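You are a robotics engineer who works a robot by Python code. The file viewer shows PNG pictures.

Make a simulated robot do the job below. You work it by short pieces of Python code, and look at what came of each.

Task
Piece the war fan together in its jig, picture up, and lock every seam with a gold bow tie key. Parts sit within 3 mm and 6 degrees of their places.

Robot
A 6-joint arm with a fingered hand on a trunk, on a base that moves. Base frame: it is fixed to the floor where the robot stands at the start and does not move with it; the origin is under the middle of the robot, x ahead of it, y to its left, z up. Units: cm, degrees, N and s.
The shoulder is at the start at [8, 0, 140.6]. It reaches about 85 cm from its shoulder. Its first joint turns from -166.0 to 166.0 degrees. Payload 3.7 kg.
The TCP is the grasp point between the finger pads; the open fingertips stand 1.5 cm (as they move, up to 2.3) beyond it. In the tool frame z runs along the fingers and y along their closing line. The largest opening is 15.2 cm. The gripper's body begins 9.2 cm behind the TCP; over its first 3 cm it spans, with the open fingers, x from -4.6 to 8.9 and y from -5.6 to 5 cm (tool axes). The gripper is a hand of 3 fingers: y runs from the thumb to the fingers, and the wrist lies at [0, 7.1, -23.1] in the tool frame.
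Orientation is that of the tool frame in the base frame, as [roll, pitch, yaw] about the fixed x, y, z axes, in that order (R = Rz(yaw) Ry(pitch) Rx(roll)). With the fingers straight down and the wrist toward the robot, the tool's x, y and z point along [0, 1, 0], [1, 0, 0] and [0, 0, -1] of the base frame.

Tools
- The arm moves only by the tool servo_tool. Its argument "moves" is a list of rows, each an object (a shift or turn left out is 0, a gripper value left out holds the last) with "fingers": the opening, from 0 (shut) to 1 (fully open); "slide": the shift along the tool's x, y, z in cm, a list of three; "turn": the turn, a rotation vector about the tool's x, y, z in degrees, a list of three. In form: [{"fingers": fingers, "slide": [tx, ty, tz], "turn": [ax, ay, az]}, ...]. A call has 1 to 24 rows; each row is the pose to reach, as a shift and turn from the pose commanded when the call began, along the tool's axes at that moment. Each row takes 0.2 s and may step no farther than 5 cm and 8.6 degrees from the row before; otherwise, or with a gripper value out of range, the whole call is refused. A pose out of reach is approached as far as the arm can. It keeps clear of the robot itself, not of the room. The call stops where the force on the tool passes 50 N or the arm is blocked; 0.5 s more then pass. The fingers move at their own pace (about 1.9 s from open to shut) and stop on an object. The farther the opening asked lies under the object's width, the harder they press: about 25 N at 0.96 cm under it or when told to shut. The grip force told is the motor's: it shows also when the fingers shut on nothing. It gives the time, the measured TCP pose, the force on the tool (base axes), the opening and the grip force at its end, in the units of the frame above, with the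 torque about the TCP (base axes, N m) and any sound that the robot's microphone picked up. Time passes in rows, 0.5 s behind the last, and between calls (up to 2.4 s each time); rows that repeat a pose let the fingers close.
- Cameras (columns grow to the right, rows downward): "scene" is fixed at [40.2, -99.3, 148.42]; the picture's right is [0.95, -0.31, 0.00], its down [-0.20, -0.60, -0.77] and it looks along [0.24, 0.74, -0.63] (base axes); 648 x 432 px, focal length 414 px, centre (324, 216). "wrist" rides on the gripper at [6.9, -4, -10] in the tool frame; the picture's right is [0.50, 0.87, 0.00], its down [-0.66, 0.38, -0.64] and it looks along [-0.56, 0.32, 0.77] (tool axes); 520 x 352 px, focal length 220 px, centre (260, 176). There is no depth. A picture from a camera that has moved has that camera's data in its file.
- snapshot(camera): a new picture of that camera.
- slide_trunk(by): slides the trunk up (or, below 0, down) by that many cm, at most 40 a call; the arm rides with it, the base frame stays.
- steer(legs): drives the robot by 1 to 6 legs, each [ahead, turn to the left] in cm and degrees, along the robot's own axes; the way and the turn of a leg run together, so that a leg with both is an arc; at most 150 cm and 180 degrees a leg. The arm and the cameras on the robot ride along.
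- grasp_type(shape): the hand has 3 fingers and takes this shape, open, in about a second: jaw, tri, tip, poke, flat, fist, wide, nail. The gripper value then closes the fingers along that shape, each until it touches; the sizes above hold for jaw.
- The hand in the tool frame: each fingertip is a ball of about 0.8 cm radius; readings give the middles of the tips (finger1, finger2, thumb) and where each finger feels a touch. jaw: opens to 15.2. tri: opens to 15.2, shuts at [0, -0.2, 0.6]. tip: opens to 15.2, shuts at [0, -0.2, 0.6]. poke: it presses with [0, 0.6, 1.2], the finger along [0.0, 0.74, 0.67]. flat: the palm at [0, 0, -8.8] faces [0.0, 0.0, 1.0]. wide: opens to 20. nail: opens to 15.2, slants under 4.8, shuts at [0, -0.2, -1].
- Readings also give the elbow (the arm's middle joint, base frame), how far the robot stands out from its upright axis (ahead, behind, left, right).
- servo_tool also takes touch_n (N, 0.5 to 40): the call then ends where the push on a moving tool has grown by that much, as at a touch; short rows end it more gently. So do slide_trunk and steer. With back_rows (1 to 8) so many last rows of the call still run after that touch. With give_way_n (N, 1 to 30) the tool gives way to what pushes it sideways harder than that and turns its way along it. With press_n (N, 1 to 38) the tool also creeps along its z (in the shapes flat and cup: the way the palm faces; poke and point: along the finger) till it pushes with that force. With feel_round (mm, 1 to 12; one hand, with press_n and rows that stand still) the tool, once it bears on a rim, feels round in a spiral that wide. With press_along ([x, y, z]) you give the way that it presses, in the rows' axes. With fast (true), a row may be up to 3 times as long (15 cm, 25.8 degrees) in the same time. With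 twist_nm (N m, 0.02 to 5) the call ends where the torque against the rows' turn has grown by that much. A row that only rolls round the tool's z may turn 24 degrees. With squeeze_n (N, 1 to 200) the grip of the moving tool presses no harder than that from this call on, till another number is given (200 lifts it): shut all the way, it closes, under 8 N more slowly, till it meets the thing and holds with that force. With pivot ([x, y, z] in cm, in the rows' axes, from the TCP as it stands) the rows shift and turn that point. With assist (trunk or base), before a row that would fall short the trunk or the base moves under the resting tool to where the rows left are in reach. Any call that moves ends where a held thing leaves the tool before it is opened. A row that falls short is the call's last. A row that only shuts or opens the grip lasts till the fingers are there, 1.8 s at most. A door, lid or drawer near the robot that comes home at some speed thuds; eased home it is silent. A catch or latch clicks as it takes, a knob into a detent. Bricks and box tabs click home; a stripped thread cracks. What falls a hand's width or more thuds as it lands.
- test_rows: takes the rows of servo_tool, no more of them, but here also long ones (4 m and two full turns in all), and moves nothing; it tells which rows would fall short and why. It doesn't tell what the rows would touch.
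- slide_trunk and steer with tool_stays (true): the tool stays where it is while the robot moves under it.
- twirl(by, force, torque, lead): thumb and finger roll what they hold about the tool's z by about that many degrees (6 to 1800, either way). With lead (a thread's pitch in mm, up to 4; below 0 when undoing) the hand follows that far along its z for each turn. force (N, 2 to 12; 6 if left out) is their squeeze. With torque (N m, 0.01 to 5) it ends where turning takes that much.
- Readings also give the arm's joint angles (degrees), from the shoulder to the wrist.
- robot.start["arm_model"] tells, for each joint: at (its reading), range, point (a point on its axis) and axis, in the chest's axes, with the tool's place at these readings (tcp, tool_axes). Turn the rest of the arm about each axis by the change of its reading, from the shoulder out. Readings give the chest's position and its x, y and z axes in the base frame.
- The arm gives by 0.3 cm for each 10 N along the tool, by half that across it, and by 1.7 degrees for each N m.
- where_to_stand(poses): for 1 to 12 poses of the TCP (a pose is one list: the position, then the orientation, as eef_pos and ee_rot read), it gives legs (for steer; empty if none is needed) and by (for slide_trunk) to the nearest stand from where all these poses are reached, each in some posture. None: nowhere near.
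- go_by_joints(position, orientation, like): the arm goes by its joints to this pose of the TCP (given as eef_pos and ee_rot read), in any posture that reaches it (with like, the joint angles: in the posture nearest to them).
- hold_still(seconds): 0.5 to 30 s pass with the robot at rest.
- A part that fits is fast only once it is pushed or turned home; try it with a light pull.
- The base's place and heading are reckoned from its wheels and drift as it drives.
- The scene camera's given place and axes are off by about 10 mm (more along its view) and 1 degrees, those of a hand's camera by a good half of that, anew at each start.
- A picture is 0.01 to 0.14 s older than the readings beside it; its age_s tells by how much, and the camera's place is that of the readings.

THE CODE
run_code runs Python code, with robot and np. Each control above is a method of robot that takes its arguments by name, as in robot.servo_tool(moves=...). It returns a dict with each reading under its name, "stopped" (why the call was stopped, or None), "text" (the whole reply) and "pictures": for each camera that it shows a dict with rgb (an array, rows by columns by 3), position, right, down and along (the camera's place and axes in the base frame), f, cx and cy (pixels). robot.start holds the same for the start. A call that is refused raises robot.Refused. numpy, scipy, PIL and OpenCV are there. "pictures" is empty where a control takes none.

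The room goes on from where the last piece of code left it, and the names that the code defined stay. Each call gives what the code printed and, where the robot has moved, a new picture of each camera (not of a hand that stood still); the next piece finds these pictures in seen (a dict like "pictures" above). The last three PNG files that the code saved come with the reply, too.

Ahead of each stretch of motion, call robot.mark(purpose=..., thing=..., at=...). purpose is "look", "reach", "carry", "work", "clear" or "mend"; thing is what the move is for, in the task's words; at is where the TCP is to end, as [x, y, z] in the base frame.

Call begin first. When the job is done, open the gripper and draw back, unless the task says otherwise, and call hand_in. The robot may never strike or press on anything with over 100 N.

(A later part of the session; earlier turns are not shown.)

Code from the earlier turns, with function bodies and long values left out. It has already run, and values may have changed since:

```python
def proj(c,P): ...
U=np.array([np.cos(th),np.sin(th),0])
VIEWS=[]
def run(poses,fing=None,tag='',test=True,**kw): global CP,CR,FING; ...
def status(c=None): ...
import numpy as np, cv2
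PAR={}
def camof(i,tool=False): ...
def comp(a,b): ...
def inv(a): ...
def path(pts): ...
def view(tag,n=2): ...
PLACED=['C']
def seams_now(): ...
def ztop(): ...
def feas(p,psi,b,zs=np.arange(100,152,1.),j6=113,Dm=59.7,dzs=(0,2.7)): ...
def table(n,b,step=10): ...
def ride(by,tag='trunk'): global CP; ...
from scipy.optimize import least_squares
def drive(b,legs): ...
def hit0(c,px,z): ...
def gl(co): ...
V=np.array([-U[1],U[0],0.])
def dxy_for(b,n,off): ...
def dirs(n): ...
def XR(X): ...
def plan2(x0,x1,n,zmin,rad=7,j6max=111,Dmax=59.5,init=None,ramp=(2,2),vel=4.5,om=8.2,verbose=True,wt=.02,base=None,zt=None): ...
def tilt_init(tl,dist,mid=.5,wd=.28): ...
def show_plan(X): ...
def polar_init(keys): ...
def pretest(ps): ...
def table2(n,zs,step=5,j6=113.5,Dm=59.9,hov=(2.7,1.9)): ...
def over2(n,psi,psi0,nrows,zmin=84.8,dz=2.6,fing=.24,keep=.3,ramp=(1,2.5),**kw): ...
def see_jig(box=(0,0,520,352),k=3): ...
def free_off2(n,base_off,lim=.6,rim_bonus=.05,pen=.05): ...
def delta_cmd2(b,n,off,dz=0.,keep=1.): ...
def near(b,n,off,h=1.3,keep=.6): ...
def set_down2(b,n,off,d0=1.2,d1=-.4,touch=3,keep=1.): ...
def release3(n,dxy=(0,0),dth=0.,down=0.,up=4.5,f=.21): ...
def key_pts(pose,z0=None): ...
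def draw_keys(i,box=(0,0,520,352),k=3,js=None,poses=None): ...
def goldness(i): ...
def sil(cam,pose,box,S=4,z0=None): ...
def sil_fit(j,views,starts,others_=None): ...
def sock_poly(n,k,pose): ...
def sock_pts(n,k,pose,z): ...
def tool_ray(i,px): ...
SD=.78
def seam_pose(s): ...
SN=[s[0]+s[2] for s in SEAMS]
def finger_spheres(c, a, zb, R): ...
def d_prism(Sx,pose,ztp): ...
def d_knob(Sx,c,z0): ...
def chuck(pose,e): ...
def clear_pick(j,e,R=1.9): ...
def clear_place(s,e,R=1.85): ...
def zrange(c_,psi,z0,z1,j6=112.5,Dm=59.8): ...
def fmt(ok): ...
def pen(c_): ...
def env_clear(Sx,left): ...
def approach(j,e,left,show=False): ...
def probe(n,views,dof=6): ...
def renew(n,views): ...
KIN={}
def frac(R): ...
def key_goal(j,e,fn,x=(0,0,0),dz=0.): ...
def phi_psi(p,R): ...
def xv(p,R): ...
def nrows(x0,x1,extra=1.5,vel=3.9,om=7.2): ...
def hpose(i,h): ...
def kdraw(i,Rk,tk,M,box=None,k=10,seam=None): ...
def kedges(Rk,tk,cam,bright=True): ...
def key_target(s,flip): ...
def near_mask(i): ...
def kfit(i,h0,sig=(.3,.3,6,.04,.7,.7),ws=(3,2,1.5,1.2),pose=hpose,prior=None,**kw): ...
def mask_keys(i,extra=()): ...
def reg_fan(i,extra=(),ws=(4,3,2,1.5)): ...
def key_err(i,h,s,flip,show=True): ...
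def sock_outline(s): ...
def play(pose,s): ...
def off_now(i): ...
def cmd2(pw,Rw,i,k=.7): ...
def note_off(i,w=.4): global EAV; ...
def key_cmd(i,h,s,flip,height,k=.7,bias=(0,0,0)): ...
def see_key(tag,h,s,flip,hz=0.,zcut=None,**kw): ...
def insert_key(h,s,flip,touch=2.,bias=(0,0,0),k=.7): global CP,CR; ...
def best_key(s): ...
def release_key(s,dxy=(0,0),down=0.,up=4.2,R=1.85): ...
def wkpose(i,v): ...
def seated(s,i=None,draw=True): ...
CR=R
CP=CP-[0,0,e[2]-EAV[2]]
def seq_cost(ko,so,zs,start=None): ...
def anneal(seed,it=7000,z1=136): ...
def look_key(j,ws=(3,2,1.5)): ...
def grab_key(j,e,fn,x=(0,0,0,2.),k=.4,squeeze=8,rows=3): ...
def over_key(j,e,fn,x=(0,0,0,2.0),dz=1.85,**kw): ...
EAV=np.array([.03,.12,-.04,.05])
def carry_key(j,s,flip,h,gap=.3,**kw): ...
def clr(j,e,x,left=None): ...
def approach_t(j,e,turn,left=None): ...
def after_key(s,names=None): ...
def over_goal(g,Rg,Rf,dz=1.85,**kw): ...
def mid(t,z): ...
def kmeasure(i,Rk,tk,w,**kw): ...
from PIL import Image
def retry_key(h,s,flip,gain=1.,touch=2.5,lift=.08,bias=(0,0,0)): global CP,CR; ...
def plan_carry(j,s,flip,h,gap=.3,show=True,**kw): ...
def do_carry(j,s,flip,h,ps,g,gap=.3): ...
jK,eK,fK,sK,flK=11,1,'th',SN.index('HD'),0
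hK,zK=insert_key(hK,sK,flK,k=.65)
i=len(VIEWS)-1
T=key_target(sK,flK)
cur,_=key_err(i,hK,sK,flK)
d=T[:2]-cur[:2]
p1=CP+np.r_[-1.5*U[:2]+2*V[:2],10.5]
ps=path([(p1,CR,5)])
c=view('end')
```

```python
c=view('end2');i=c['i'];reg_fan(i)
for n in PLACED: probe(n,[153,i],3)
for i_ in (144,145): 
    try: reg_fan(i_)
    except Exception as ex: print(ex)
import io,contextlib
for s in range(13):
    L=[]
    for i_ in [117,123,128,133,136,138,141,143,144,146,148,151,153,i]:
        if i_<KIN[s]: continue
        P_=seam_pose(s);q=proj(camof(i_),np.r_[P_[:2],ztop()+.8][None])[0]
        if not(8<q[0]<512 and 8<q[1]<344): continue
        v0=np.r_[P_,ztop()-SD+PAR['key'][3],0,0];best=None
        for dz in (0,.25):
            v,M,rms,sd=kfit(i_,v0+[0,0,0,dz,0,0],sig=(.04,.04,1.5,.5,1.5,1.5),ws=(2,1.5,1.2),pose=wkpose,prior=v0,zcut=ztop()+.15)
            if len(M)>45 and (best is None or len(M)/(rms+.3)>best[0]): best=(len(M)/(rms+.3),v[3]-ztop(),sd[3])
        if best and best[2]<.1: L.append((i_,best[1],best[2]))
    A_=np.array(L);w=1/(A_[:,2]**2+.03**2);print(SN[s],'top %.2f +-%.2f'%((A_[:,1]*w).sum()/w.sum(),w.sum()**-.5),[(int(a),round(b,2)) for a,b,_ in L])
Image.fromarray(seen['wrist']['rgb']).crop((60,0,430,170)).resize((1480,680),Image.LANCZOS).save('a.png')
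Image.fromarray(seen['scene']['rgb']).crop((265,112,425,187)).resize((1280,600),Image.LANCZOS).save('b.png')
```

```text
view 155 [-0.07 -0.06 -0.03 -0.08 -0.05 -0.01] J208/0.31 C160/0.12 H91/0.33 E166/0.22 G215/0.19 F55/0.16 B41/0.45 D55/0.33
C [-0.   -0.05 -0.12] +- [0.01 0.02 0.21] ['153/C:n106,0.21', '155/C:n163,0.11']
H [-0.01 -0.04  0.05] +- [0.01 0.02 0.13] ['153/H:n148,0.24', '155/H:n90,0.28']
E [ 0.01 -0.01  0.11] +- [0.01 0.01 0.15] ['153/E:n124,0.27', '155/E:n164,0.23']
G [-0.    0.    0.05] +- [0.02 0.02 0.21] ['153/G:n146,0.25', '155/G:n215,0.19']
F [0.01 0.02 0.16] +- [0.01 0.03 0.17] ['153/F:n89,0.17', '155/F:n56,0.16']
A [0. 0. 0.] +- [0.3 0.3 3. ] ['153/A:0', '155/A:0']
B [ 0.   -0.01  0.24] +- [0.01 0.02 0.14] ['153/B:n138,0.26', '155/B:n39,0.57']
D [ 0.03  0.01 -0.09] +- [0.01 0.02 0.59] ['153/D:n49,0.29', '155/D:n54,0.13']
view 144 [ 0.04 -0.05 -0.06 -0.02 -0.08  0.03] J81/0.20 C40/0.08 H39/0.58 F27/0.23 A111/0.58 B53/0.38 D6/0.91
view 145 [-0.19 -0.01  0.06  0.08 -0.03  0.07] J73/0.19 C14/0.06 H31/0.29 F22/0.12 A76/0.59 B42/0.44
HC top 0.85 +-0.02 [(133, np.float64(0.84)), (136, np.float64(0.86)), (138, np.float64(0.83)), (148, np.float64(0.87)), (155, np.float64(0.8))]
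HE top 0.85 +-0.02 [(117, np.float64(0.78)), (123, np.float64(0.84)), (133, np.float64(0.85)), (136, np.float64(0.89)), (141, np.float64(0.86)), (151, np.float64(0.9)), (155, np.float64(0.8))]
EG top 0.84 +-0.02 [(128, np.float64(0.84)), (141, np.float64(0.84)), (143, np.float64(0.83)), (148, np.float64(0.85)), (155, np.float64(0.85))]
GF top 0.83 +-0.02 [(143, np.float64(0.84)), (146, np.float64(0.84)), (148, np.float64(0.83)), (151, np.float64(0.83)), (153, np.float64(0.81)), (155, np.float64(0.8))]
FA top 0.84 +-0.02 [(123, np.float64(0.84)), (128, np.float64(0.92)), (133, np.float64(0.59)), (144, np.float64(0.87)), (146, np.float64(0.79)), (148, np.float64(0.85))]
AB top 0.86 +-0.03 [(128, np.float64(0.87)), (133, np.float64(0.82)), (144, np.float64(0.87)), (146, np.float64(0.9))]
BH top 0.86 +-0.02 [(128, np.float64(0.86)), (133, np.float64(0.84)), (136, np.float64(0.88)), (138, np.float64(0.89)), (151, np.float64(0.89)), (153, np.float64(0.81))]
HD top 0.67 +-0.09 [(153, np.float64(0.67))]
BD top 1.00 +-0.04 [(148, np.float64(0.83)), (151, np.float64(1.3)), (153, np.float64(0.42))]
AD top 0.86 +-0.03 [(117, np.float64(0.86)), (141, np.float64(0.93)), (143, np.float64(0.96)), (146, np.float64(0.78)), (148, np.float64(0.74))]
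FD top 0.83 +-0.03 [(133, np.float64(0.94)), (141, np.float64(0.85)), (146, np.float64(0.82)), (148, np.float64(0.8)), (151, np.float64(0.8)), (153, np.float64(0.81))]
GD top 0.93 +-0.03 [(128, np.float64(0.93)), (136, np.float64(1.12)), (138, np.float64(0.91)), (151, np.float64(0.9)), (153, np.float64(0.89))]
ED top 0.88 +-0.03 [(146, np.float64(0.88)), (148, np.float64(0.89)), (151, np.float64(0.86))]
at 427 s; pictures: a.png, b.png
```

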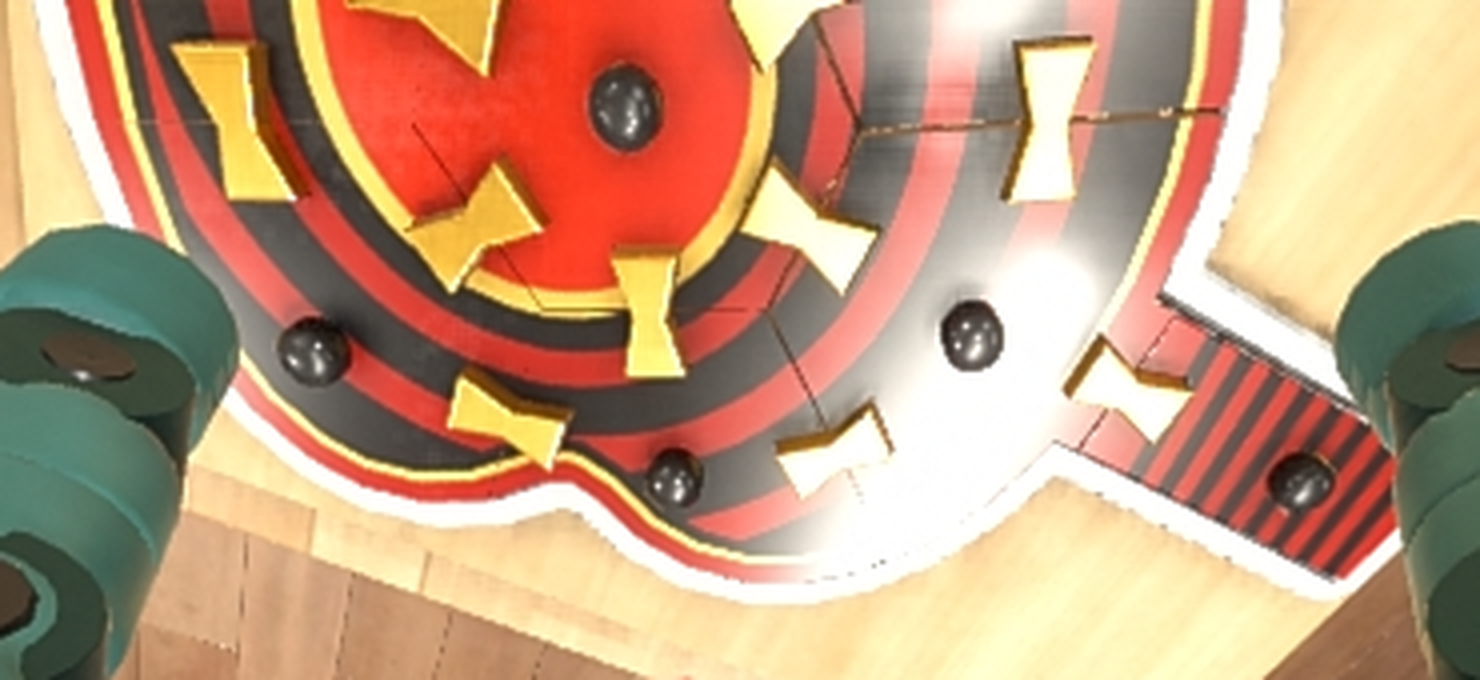

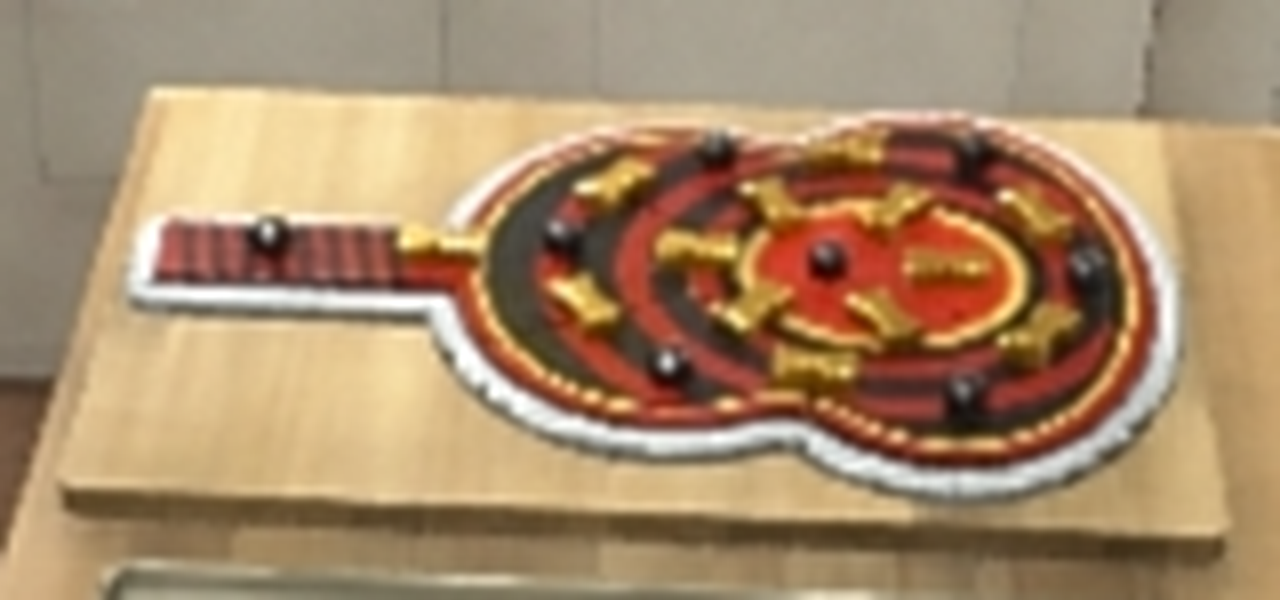

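```python
def joint_key(s,views,dz=0,draw=None):
    P_=seam_pose(s);v0=np.r_[P_,ztop()-SD+PAR['key'][3],0,0];x=np.r_[v0+[0,0,0,dz,0,0],np.zeros(2*len(views))];sig=np.r_[.15,.15,2,.6,2,2,np.tile([.4,.25],len(views))];pr=np.r_[v0,np.tile([.15,0],len(views))]
    for w in (2.5,2,1.5,1.2):
        D_=[]
        for i_ in views:
            M=kmeasure(i_,*wkpose(i_,x[:6]),w,zcut=ztop()+.15)
            D_.append((i_,M,np.array([m[0] for m in M]),np.array([m[1] for m in M]),np.array([m[2] for m in M]),np.array([m[3] for m in M])))
        def res(v):
            o=[]
            for a,(i_,M,X,q,nn,kd) in enumerate(D_):
                if len(M)<8: continue
                Rk,tk=wkpose(i_,v[:6]);o.append((((proj(camof(i_),X@Rk.T+tk)-q)*nn).sum(1)+np.where(kd==2,v[7+2*a],v[6+2*a]))/.5)
            return np.r_[np.concatenate(o),(v-pr)/sig]
        so=least_squares(res,x,loss='soft_l1');x=so.x
    sd=np.sqrt(np.diag(np.linalg.inv(so.jac.T@so.jac)));n=sum(len(d[1]) for d in D_ if len(d[1])>=8)
    print(SN[s],'off',comp(inv(P_),x[:3]).round(2),'top %.2f +-%.2f'%(x[3]-ztop(),sd[3]),'tilt',x[4:6].round(1),[(d[0],len(d[1])) for d in D_],'rms %.2f'%np.sqrt(np.mean((res(x)[:n]*.5)**2)))
    return [kdraw(d[0],*wkpose(d[0],x[:6]),d[1],seam=s,k=8) for d in D_] if draw else None
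ims=[]
for nm,vs in [('BD',[148,151,152,153]),('HD',[153,155]),('GD',[153,155]),('GD',[138,141,143,146,148,151]),('ED',[138,146,148,151,155]),('BH',[151,153,155]),('GF',[148,151,153,155]),('AD',[141,143,146,148,151,153]),('FD',[143,146,148,151,153]),('FA',[133,144,146,148]),('AB',[133,144,146,148])]:
    o=joint_key(SN.index(nm),vs,draw=nm in('BD','HD') or vs==[153,155]);joint_key(SN.index(nm),vs,.25)
    if o: ims+=o
W=Image.new('RGB',(4*440,2*400))
for a,im in enumerate(ims[:8]): W.paste(im.resize((440,400)),((a%4)*440,(a//4)*400))
W.save('a.png')
```

```text
BD off [ 0.04 -0.01  0.67] top 0.82 +-0.02 tilt [-7.9 -2.2] [(148, 69), (151, 201), (152, 206), (153, 161)] rms 0.62
BD off [ 0.03 -0.03  0.83] top 0.80 +-0.02 tilt [-9.1 -3.5] [(148, 69), (151, 203), (152, 208), (153, 160)] rms 0.56
HD off [-0.11 -0.01  0.29] top 0.71 +-0.04 tilt [ 0.2 -1.1] [(153, 73), (155, 68)] rms 0.30
HD off [-0.11 -0.01  0.29] top 0.71 +-0.04 tilt [ 0.2 -1.1] [(153, 73), (155, 68)] rms 0.30
GD off [ 0.06  0.03 -0.18] top 0.81 +-0.03 tilt [-0.1  0.7] [(153, 113), (155, 61)] rms 0.23
GD off [ 0.06  0.03 -0.18] top 0.81 +-0.03 tilt [-0.1  0.7] [(153, 113), (155, 61)] rms 0.23
GD off [ 0.04  0.01 -0.37] top 0.86 +-0.02 tilt [0.3 0.8] [(138, 146), (141, 7), (143, 26), (146, 1), (148, 0), (151, 47)] rms 0.34
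GD off [ 0.04  0.01 -0.35] top 0.86 +-0.02 tilt [0.5 0.9] [(138, 147), (141, 7), (143, 25), (146, 1), (148, 0), (151, 48)] rms 0.37
ED off [-0.01 -0.01  0.19] top 0.88 +-0.01 tilt [-1.  -0.9] [(138, 110), (146, 76), (148, 74), (151, 52), (155, 63)] rms 0.27
ED off [-0.01 -0.01  0.19] top 0.88 +-0.01 tilt [-1.  -0.9] [(138, 110), (146, 76), (148, 74), (151, 52), (155, 63)] rms 0.26
BH off [ 0.01 -0.01  0.84] top 0.81 +-0.02 tilt [-1.1 -0.5] [(151, 151), (153, 141), (155, 82)] rms 0.29
BH off [ 0.01 -0.01  0.84] top 0.81 +-0.02 tilt [-1.1 -0.5] [(151, 150), (153, 141), (155, 82)] rms 0.29
GF off [-0.03  0.05 -0.32] top 0.87 +-0.01 tilt [-1.1 -0.8] [(148, 96), (151, 117), (153, 148), (155, 87)] rms 0.42
GF off [-0.04  0.05 -0.29] top 0.87 +-0.01 tilt [-1.1 -0.8] [(148, 96), (151, 114), (153, 148), (155, 87)] rms 0.41
AD off [ 0.06 -0.05 -1.03] top 0.87 +-0.00 tilt [ 0.8 -0.9] [(141, 182), (143, 122), (146, 168), (148, 135), (151, 111), (153, 88)] rms 0.35
AD off [ 0.06 -0.05 -1.04] top 0.87 +-0.00 tilt [ 0.8 -1. ] [(141, 182), (143, 122), (146, 168), (148, 135), (151, 114), (153, 87)] rms 0.35
FD off [-0.02 -0.02 -0.62] top 0.83 +-0.01 tilt [1. 0.] [(143, 147), (146, 75), (148, 108), (151, 217), (153, 168)] rms 0.36
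FD off [-0.02 -0.02 -0.62] top 0.83 +-0.01 tilt [1. 0.] [(143, 147), (146, 75), (148, 108), (151, 217), (153, 168)] rms 0.36
FA off [ 0.03  0.03 -0.23] top 0.84 +-0.01 tilt [-1.   0.2] [(133, 142), (144, 47), (146, 172), (148, 153)] rms 0.45
FA off [ 0.02 -0.02 -0.94] top 0.86 +-0.01 tilt [-0.7 -1.7] [(133, 121), (144, 46), (146, 202), (148, 163)] rms 0.46
AB off [0.   0.02 0.67] top 0.84 +-0.01 tilt [ 0.4 -3.5] [(133, 148), (144, 45), (146, 200), (148, 160)] rms 0.42
AB off [0.   0.02 0.67] top 0.84 +-0.01 tilt [ 0.5 -3.6] [(133, 149), (144, 45), (146, 200), (148, 160)] rms 0.42
at 427 s; pictures: a.png
```

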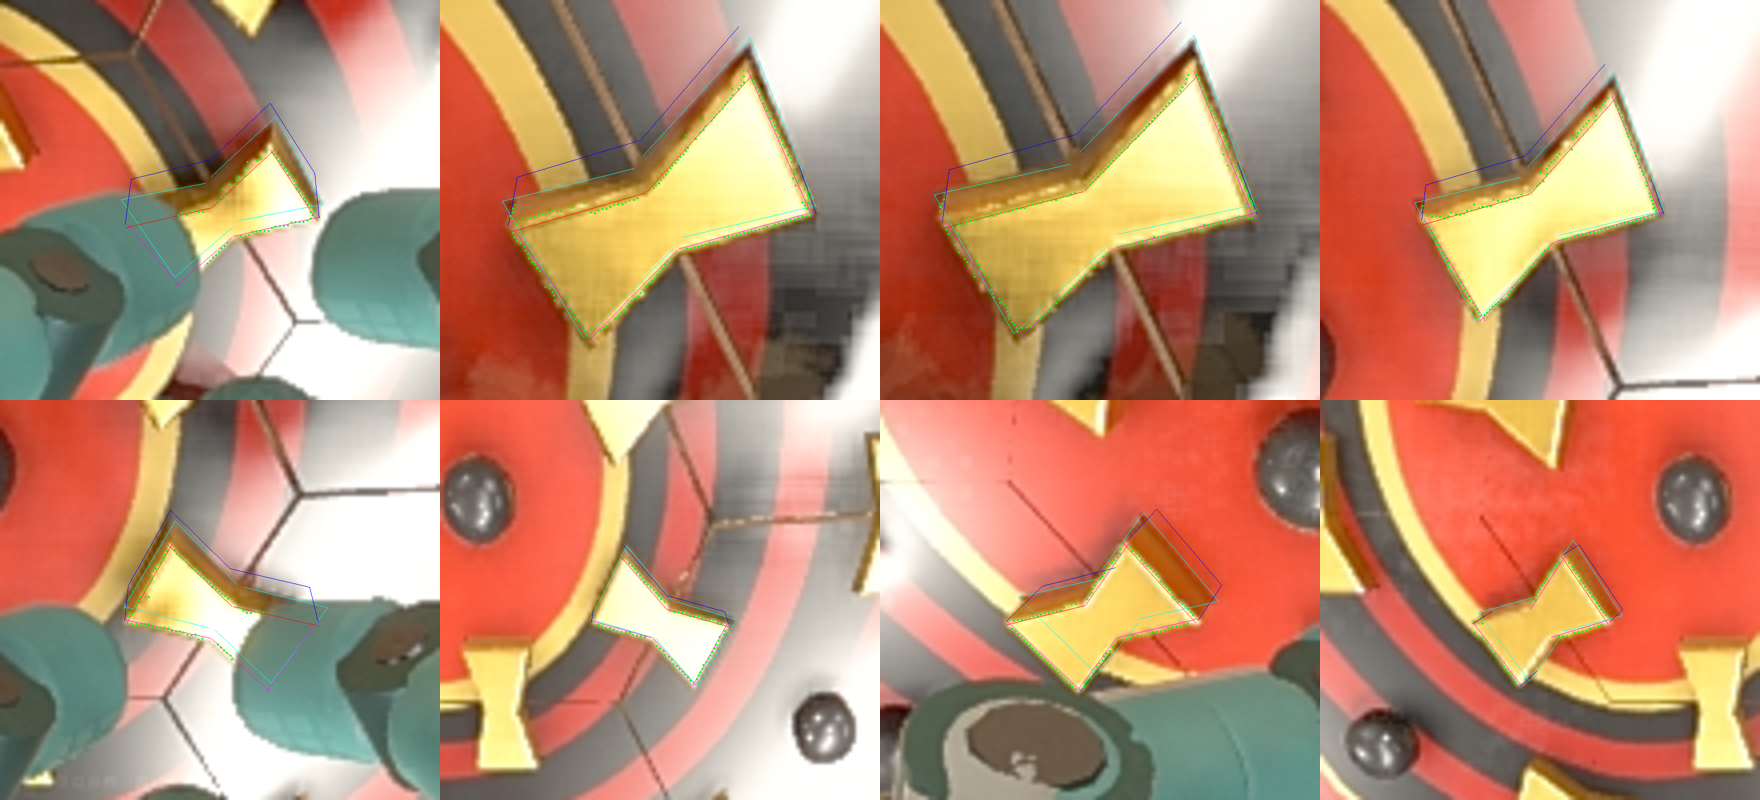

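```python
s=SN.index('BD');P_=seam_pose(s);v0=np.r_[comp(P_,np.array([.03,0,.7])),ztop()+.84,0,0]
c=view('end3');reg_fan(c['i'])
ims=[]
for i_ in (151,152,153,149):
    try: ims.append(kdraw(i_,*wkpose(i_,v0),[],k=8))
    except Exception as ex: print(i_,ex)
W=Image.new('RGB',(2*770,2*700))
for a,im in enumerate(ims): W.paste(im.resize((770,700)),((a%2)*770,(a//2)*700))
W.save('a.png')
for i_ in (148,151,152,153):
    v,M,rms,sd=kfit(i_,v0,sig=(.08,.08,1.5,.03,2,2),ws=(1.5,1.2),pose=wkpose,prior=v0,zcut=ztop()+.15);print(i_,comp(inv(P_),v[:3]).round(2),round(v[3]-ztop(),2),v[4:].round(1),len(M),round(rms,2))
```

```text
view 156 [-0.07 -0.06 -0.03 -0.07 -0.06 -0.01] J208/0.29 C161/0.11 H90/0.34 E164/0.22 G216/0.19 F55/0.16 B42/0.43 D54/0.31
148 [ 0.02 -0.01  1.33] 0.84 [-0.2 -2.4] 74 0.34
151 [ 0.04 -0.03  1.39] 0.88 [-8.5 -3.6] 205 0.43
152 [0.03 0.   1.03] 0.87 [-12.4  -3.4] 211 0.55
153 [0.02 0.02 1.27] 0.83 [-1.8  3.6] 159 0.51
at 427 s; pictures: a.png
```

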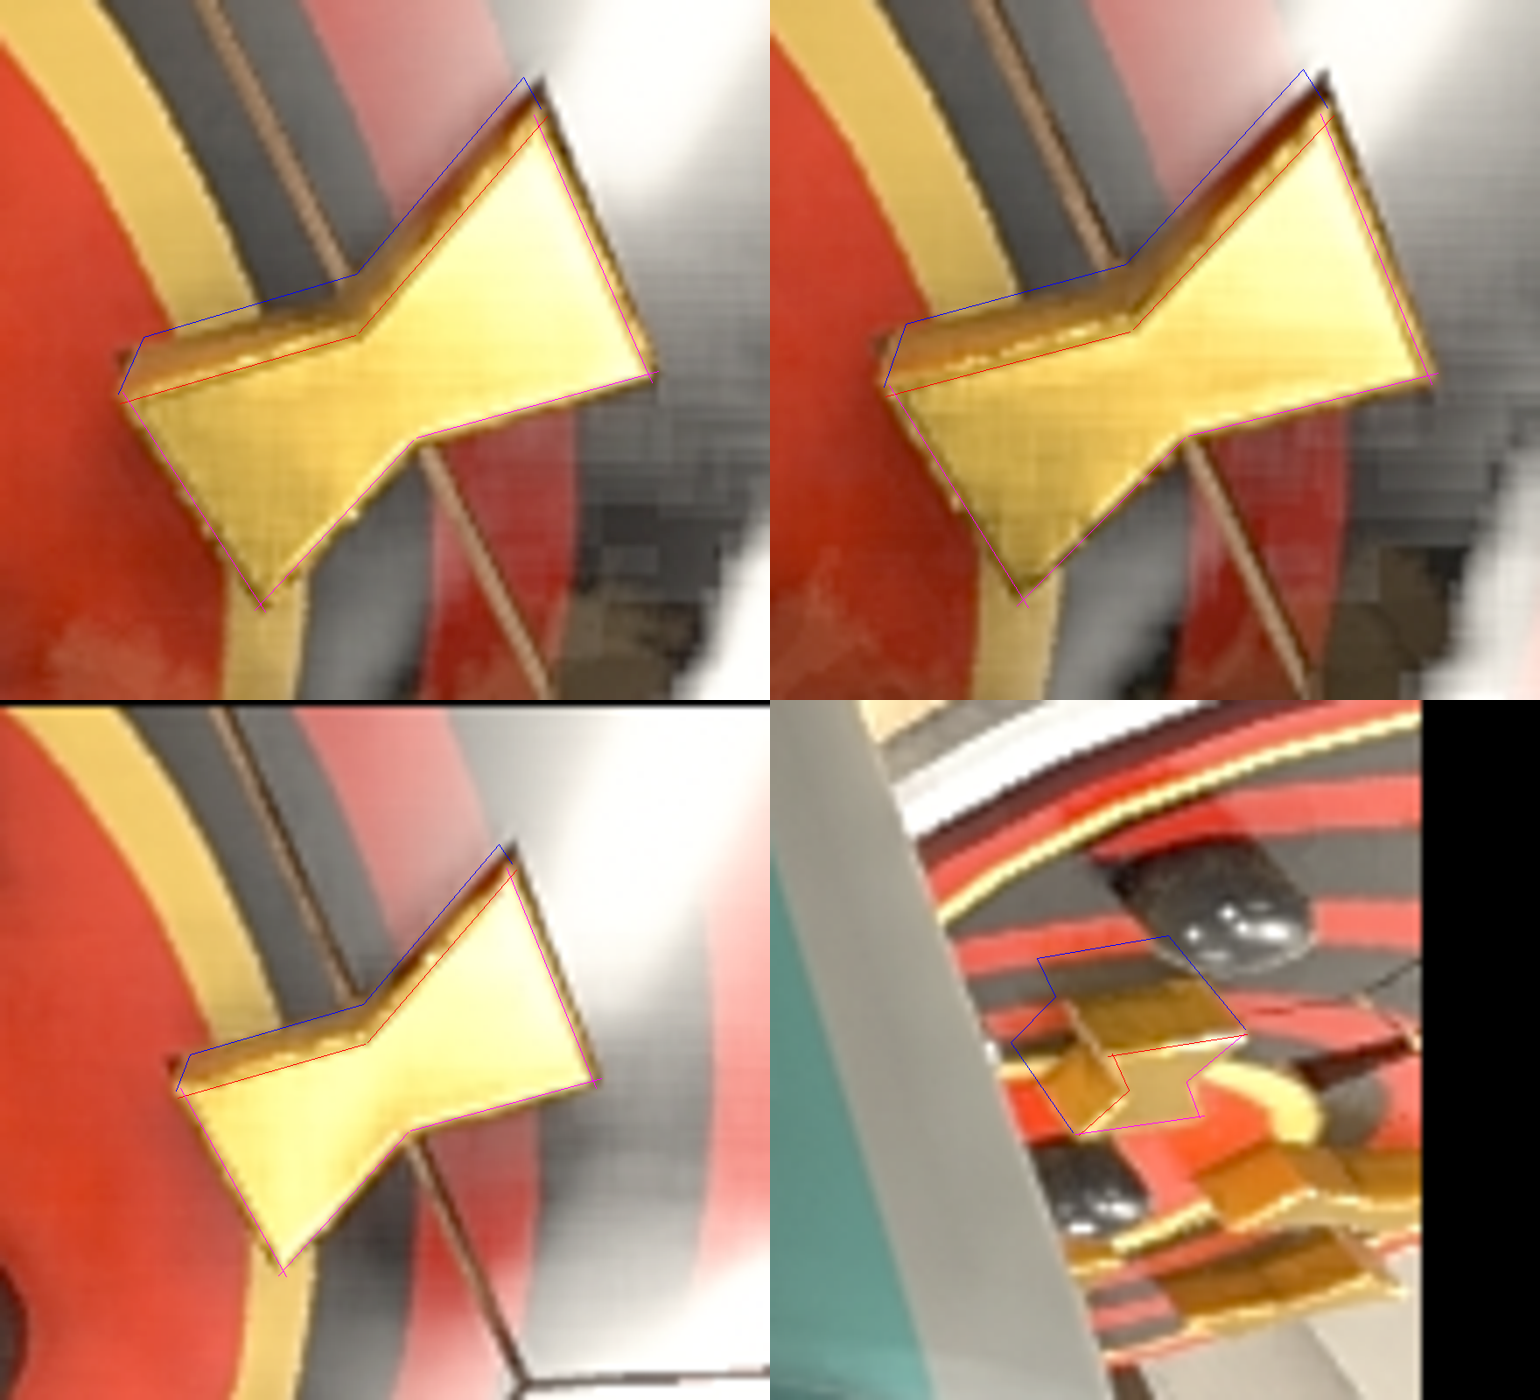

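```python
for n in 'CHBD': renew(n,[153,155,156])
seams_now()
a=robot.start['pictures']['scene']['rgb'];r=robot.snapshot(camera='scene');b=r['pictures']['scene']['rgb']
Image.fromarray(np.concatenate([a,b],1)).save('a.png');print(r.get('gripper_width'),r.get('eef_pos'))
```

```text
seams (gap,shear,angle): HC[ 0.07 -0.01  0.55] HE[0.13 0.06 0.78] EG[ 0.05  0.03 -0.64] GF[ 0.06  0.   -0.25] FA[ 0.05 -0.01  1.01] AB[ 0.14 -0.03 -0.56] BH[ 0.18  0.01 -0.44] HD[ 0.16 -0.09 -0.37] BD[ 0.21 -0.05 -0.59] AD[ 0.08  0.   -1.56] FD[ 0.04 -0.11 -0.48] GD[ 0.08 -0.07 -0.48] ED[ 0.08  0.02 -0.89]
off place: C[-0.03 -0.03  0.35] H[-0.03  0.   -0.23] E[0.05 0.03 0.58] G[0.   0.07 0.22] F[ 0.01  0.1  -0.06] A[0.1  0.06 0.96] B[ 0.02 -0.08  0.25] D[ 0.05  0.03 -0.37]
None None
at 427 s; pictures: a.png
```

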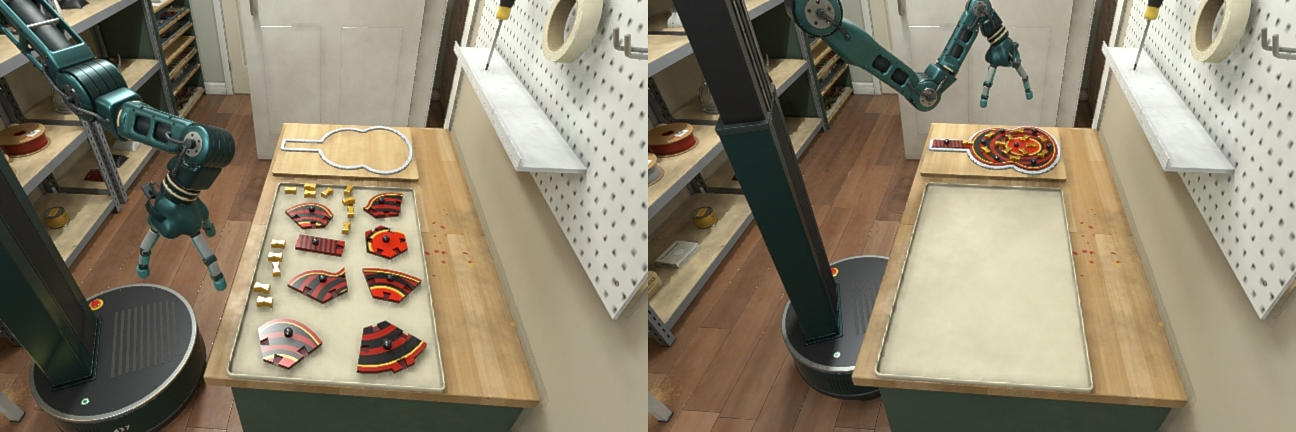

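Request:
hand_in()

```text
Handed in.
```

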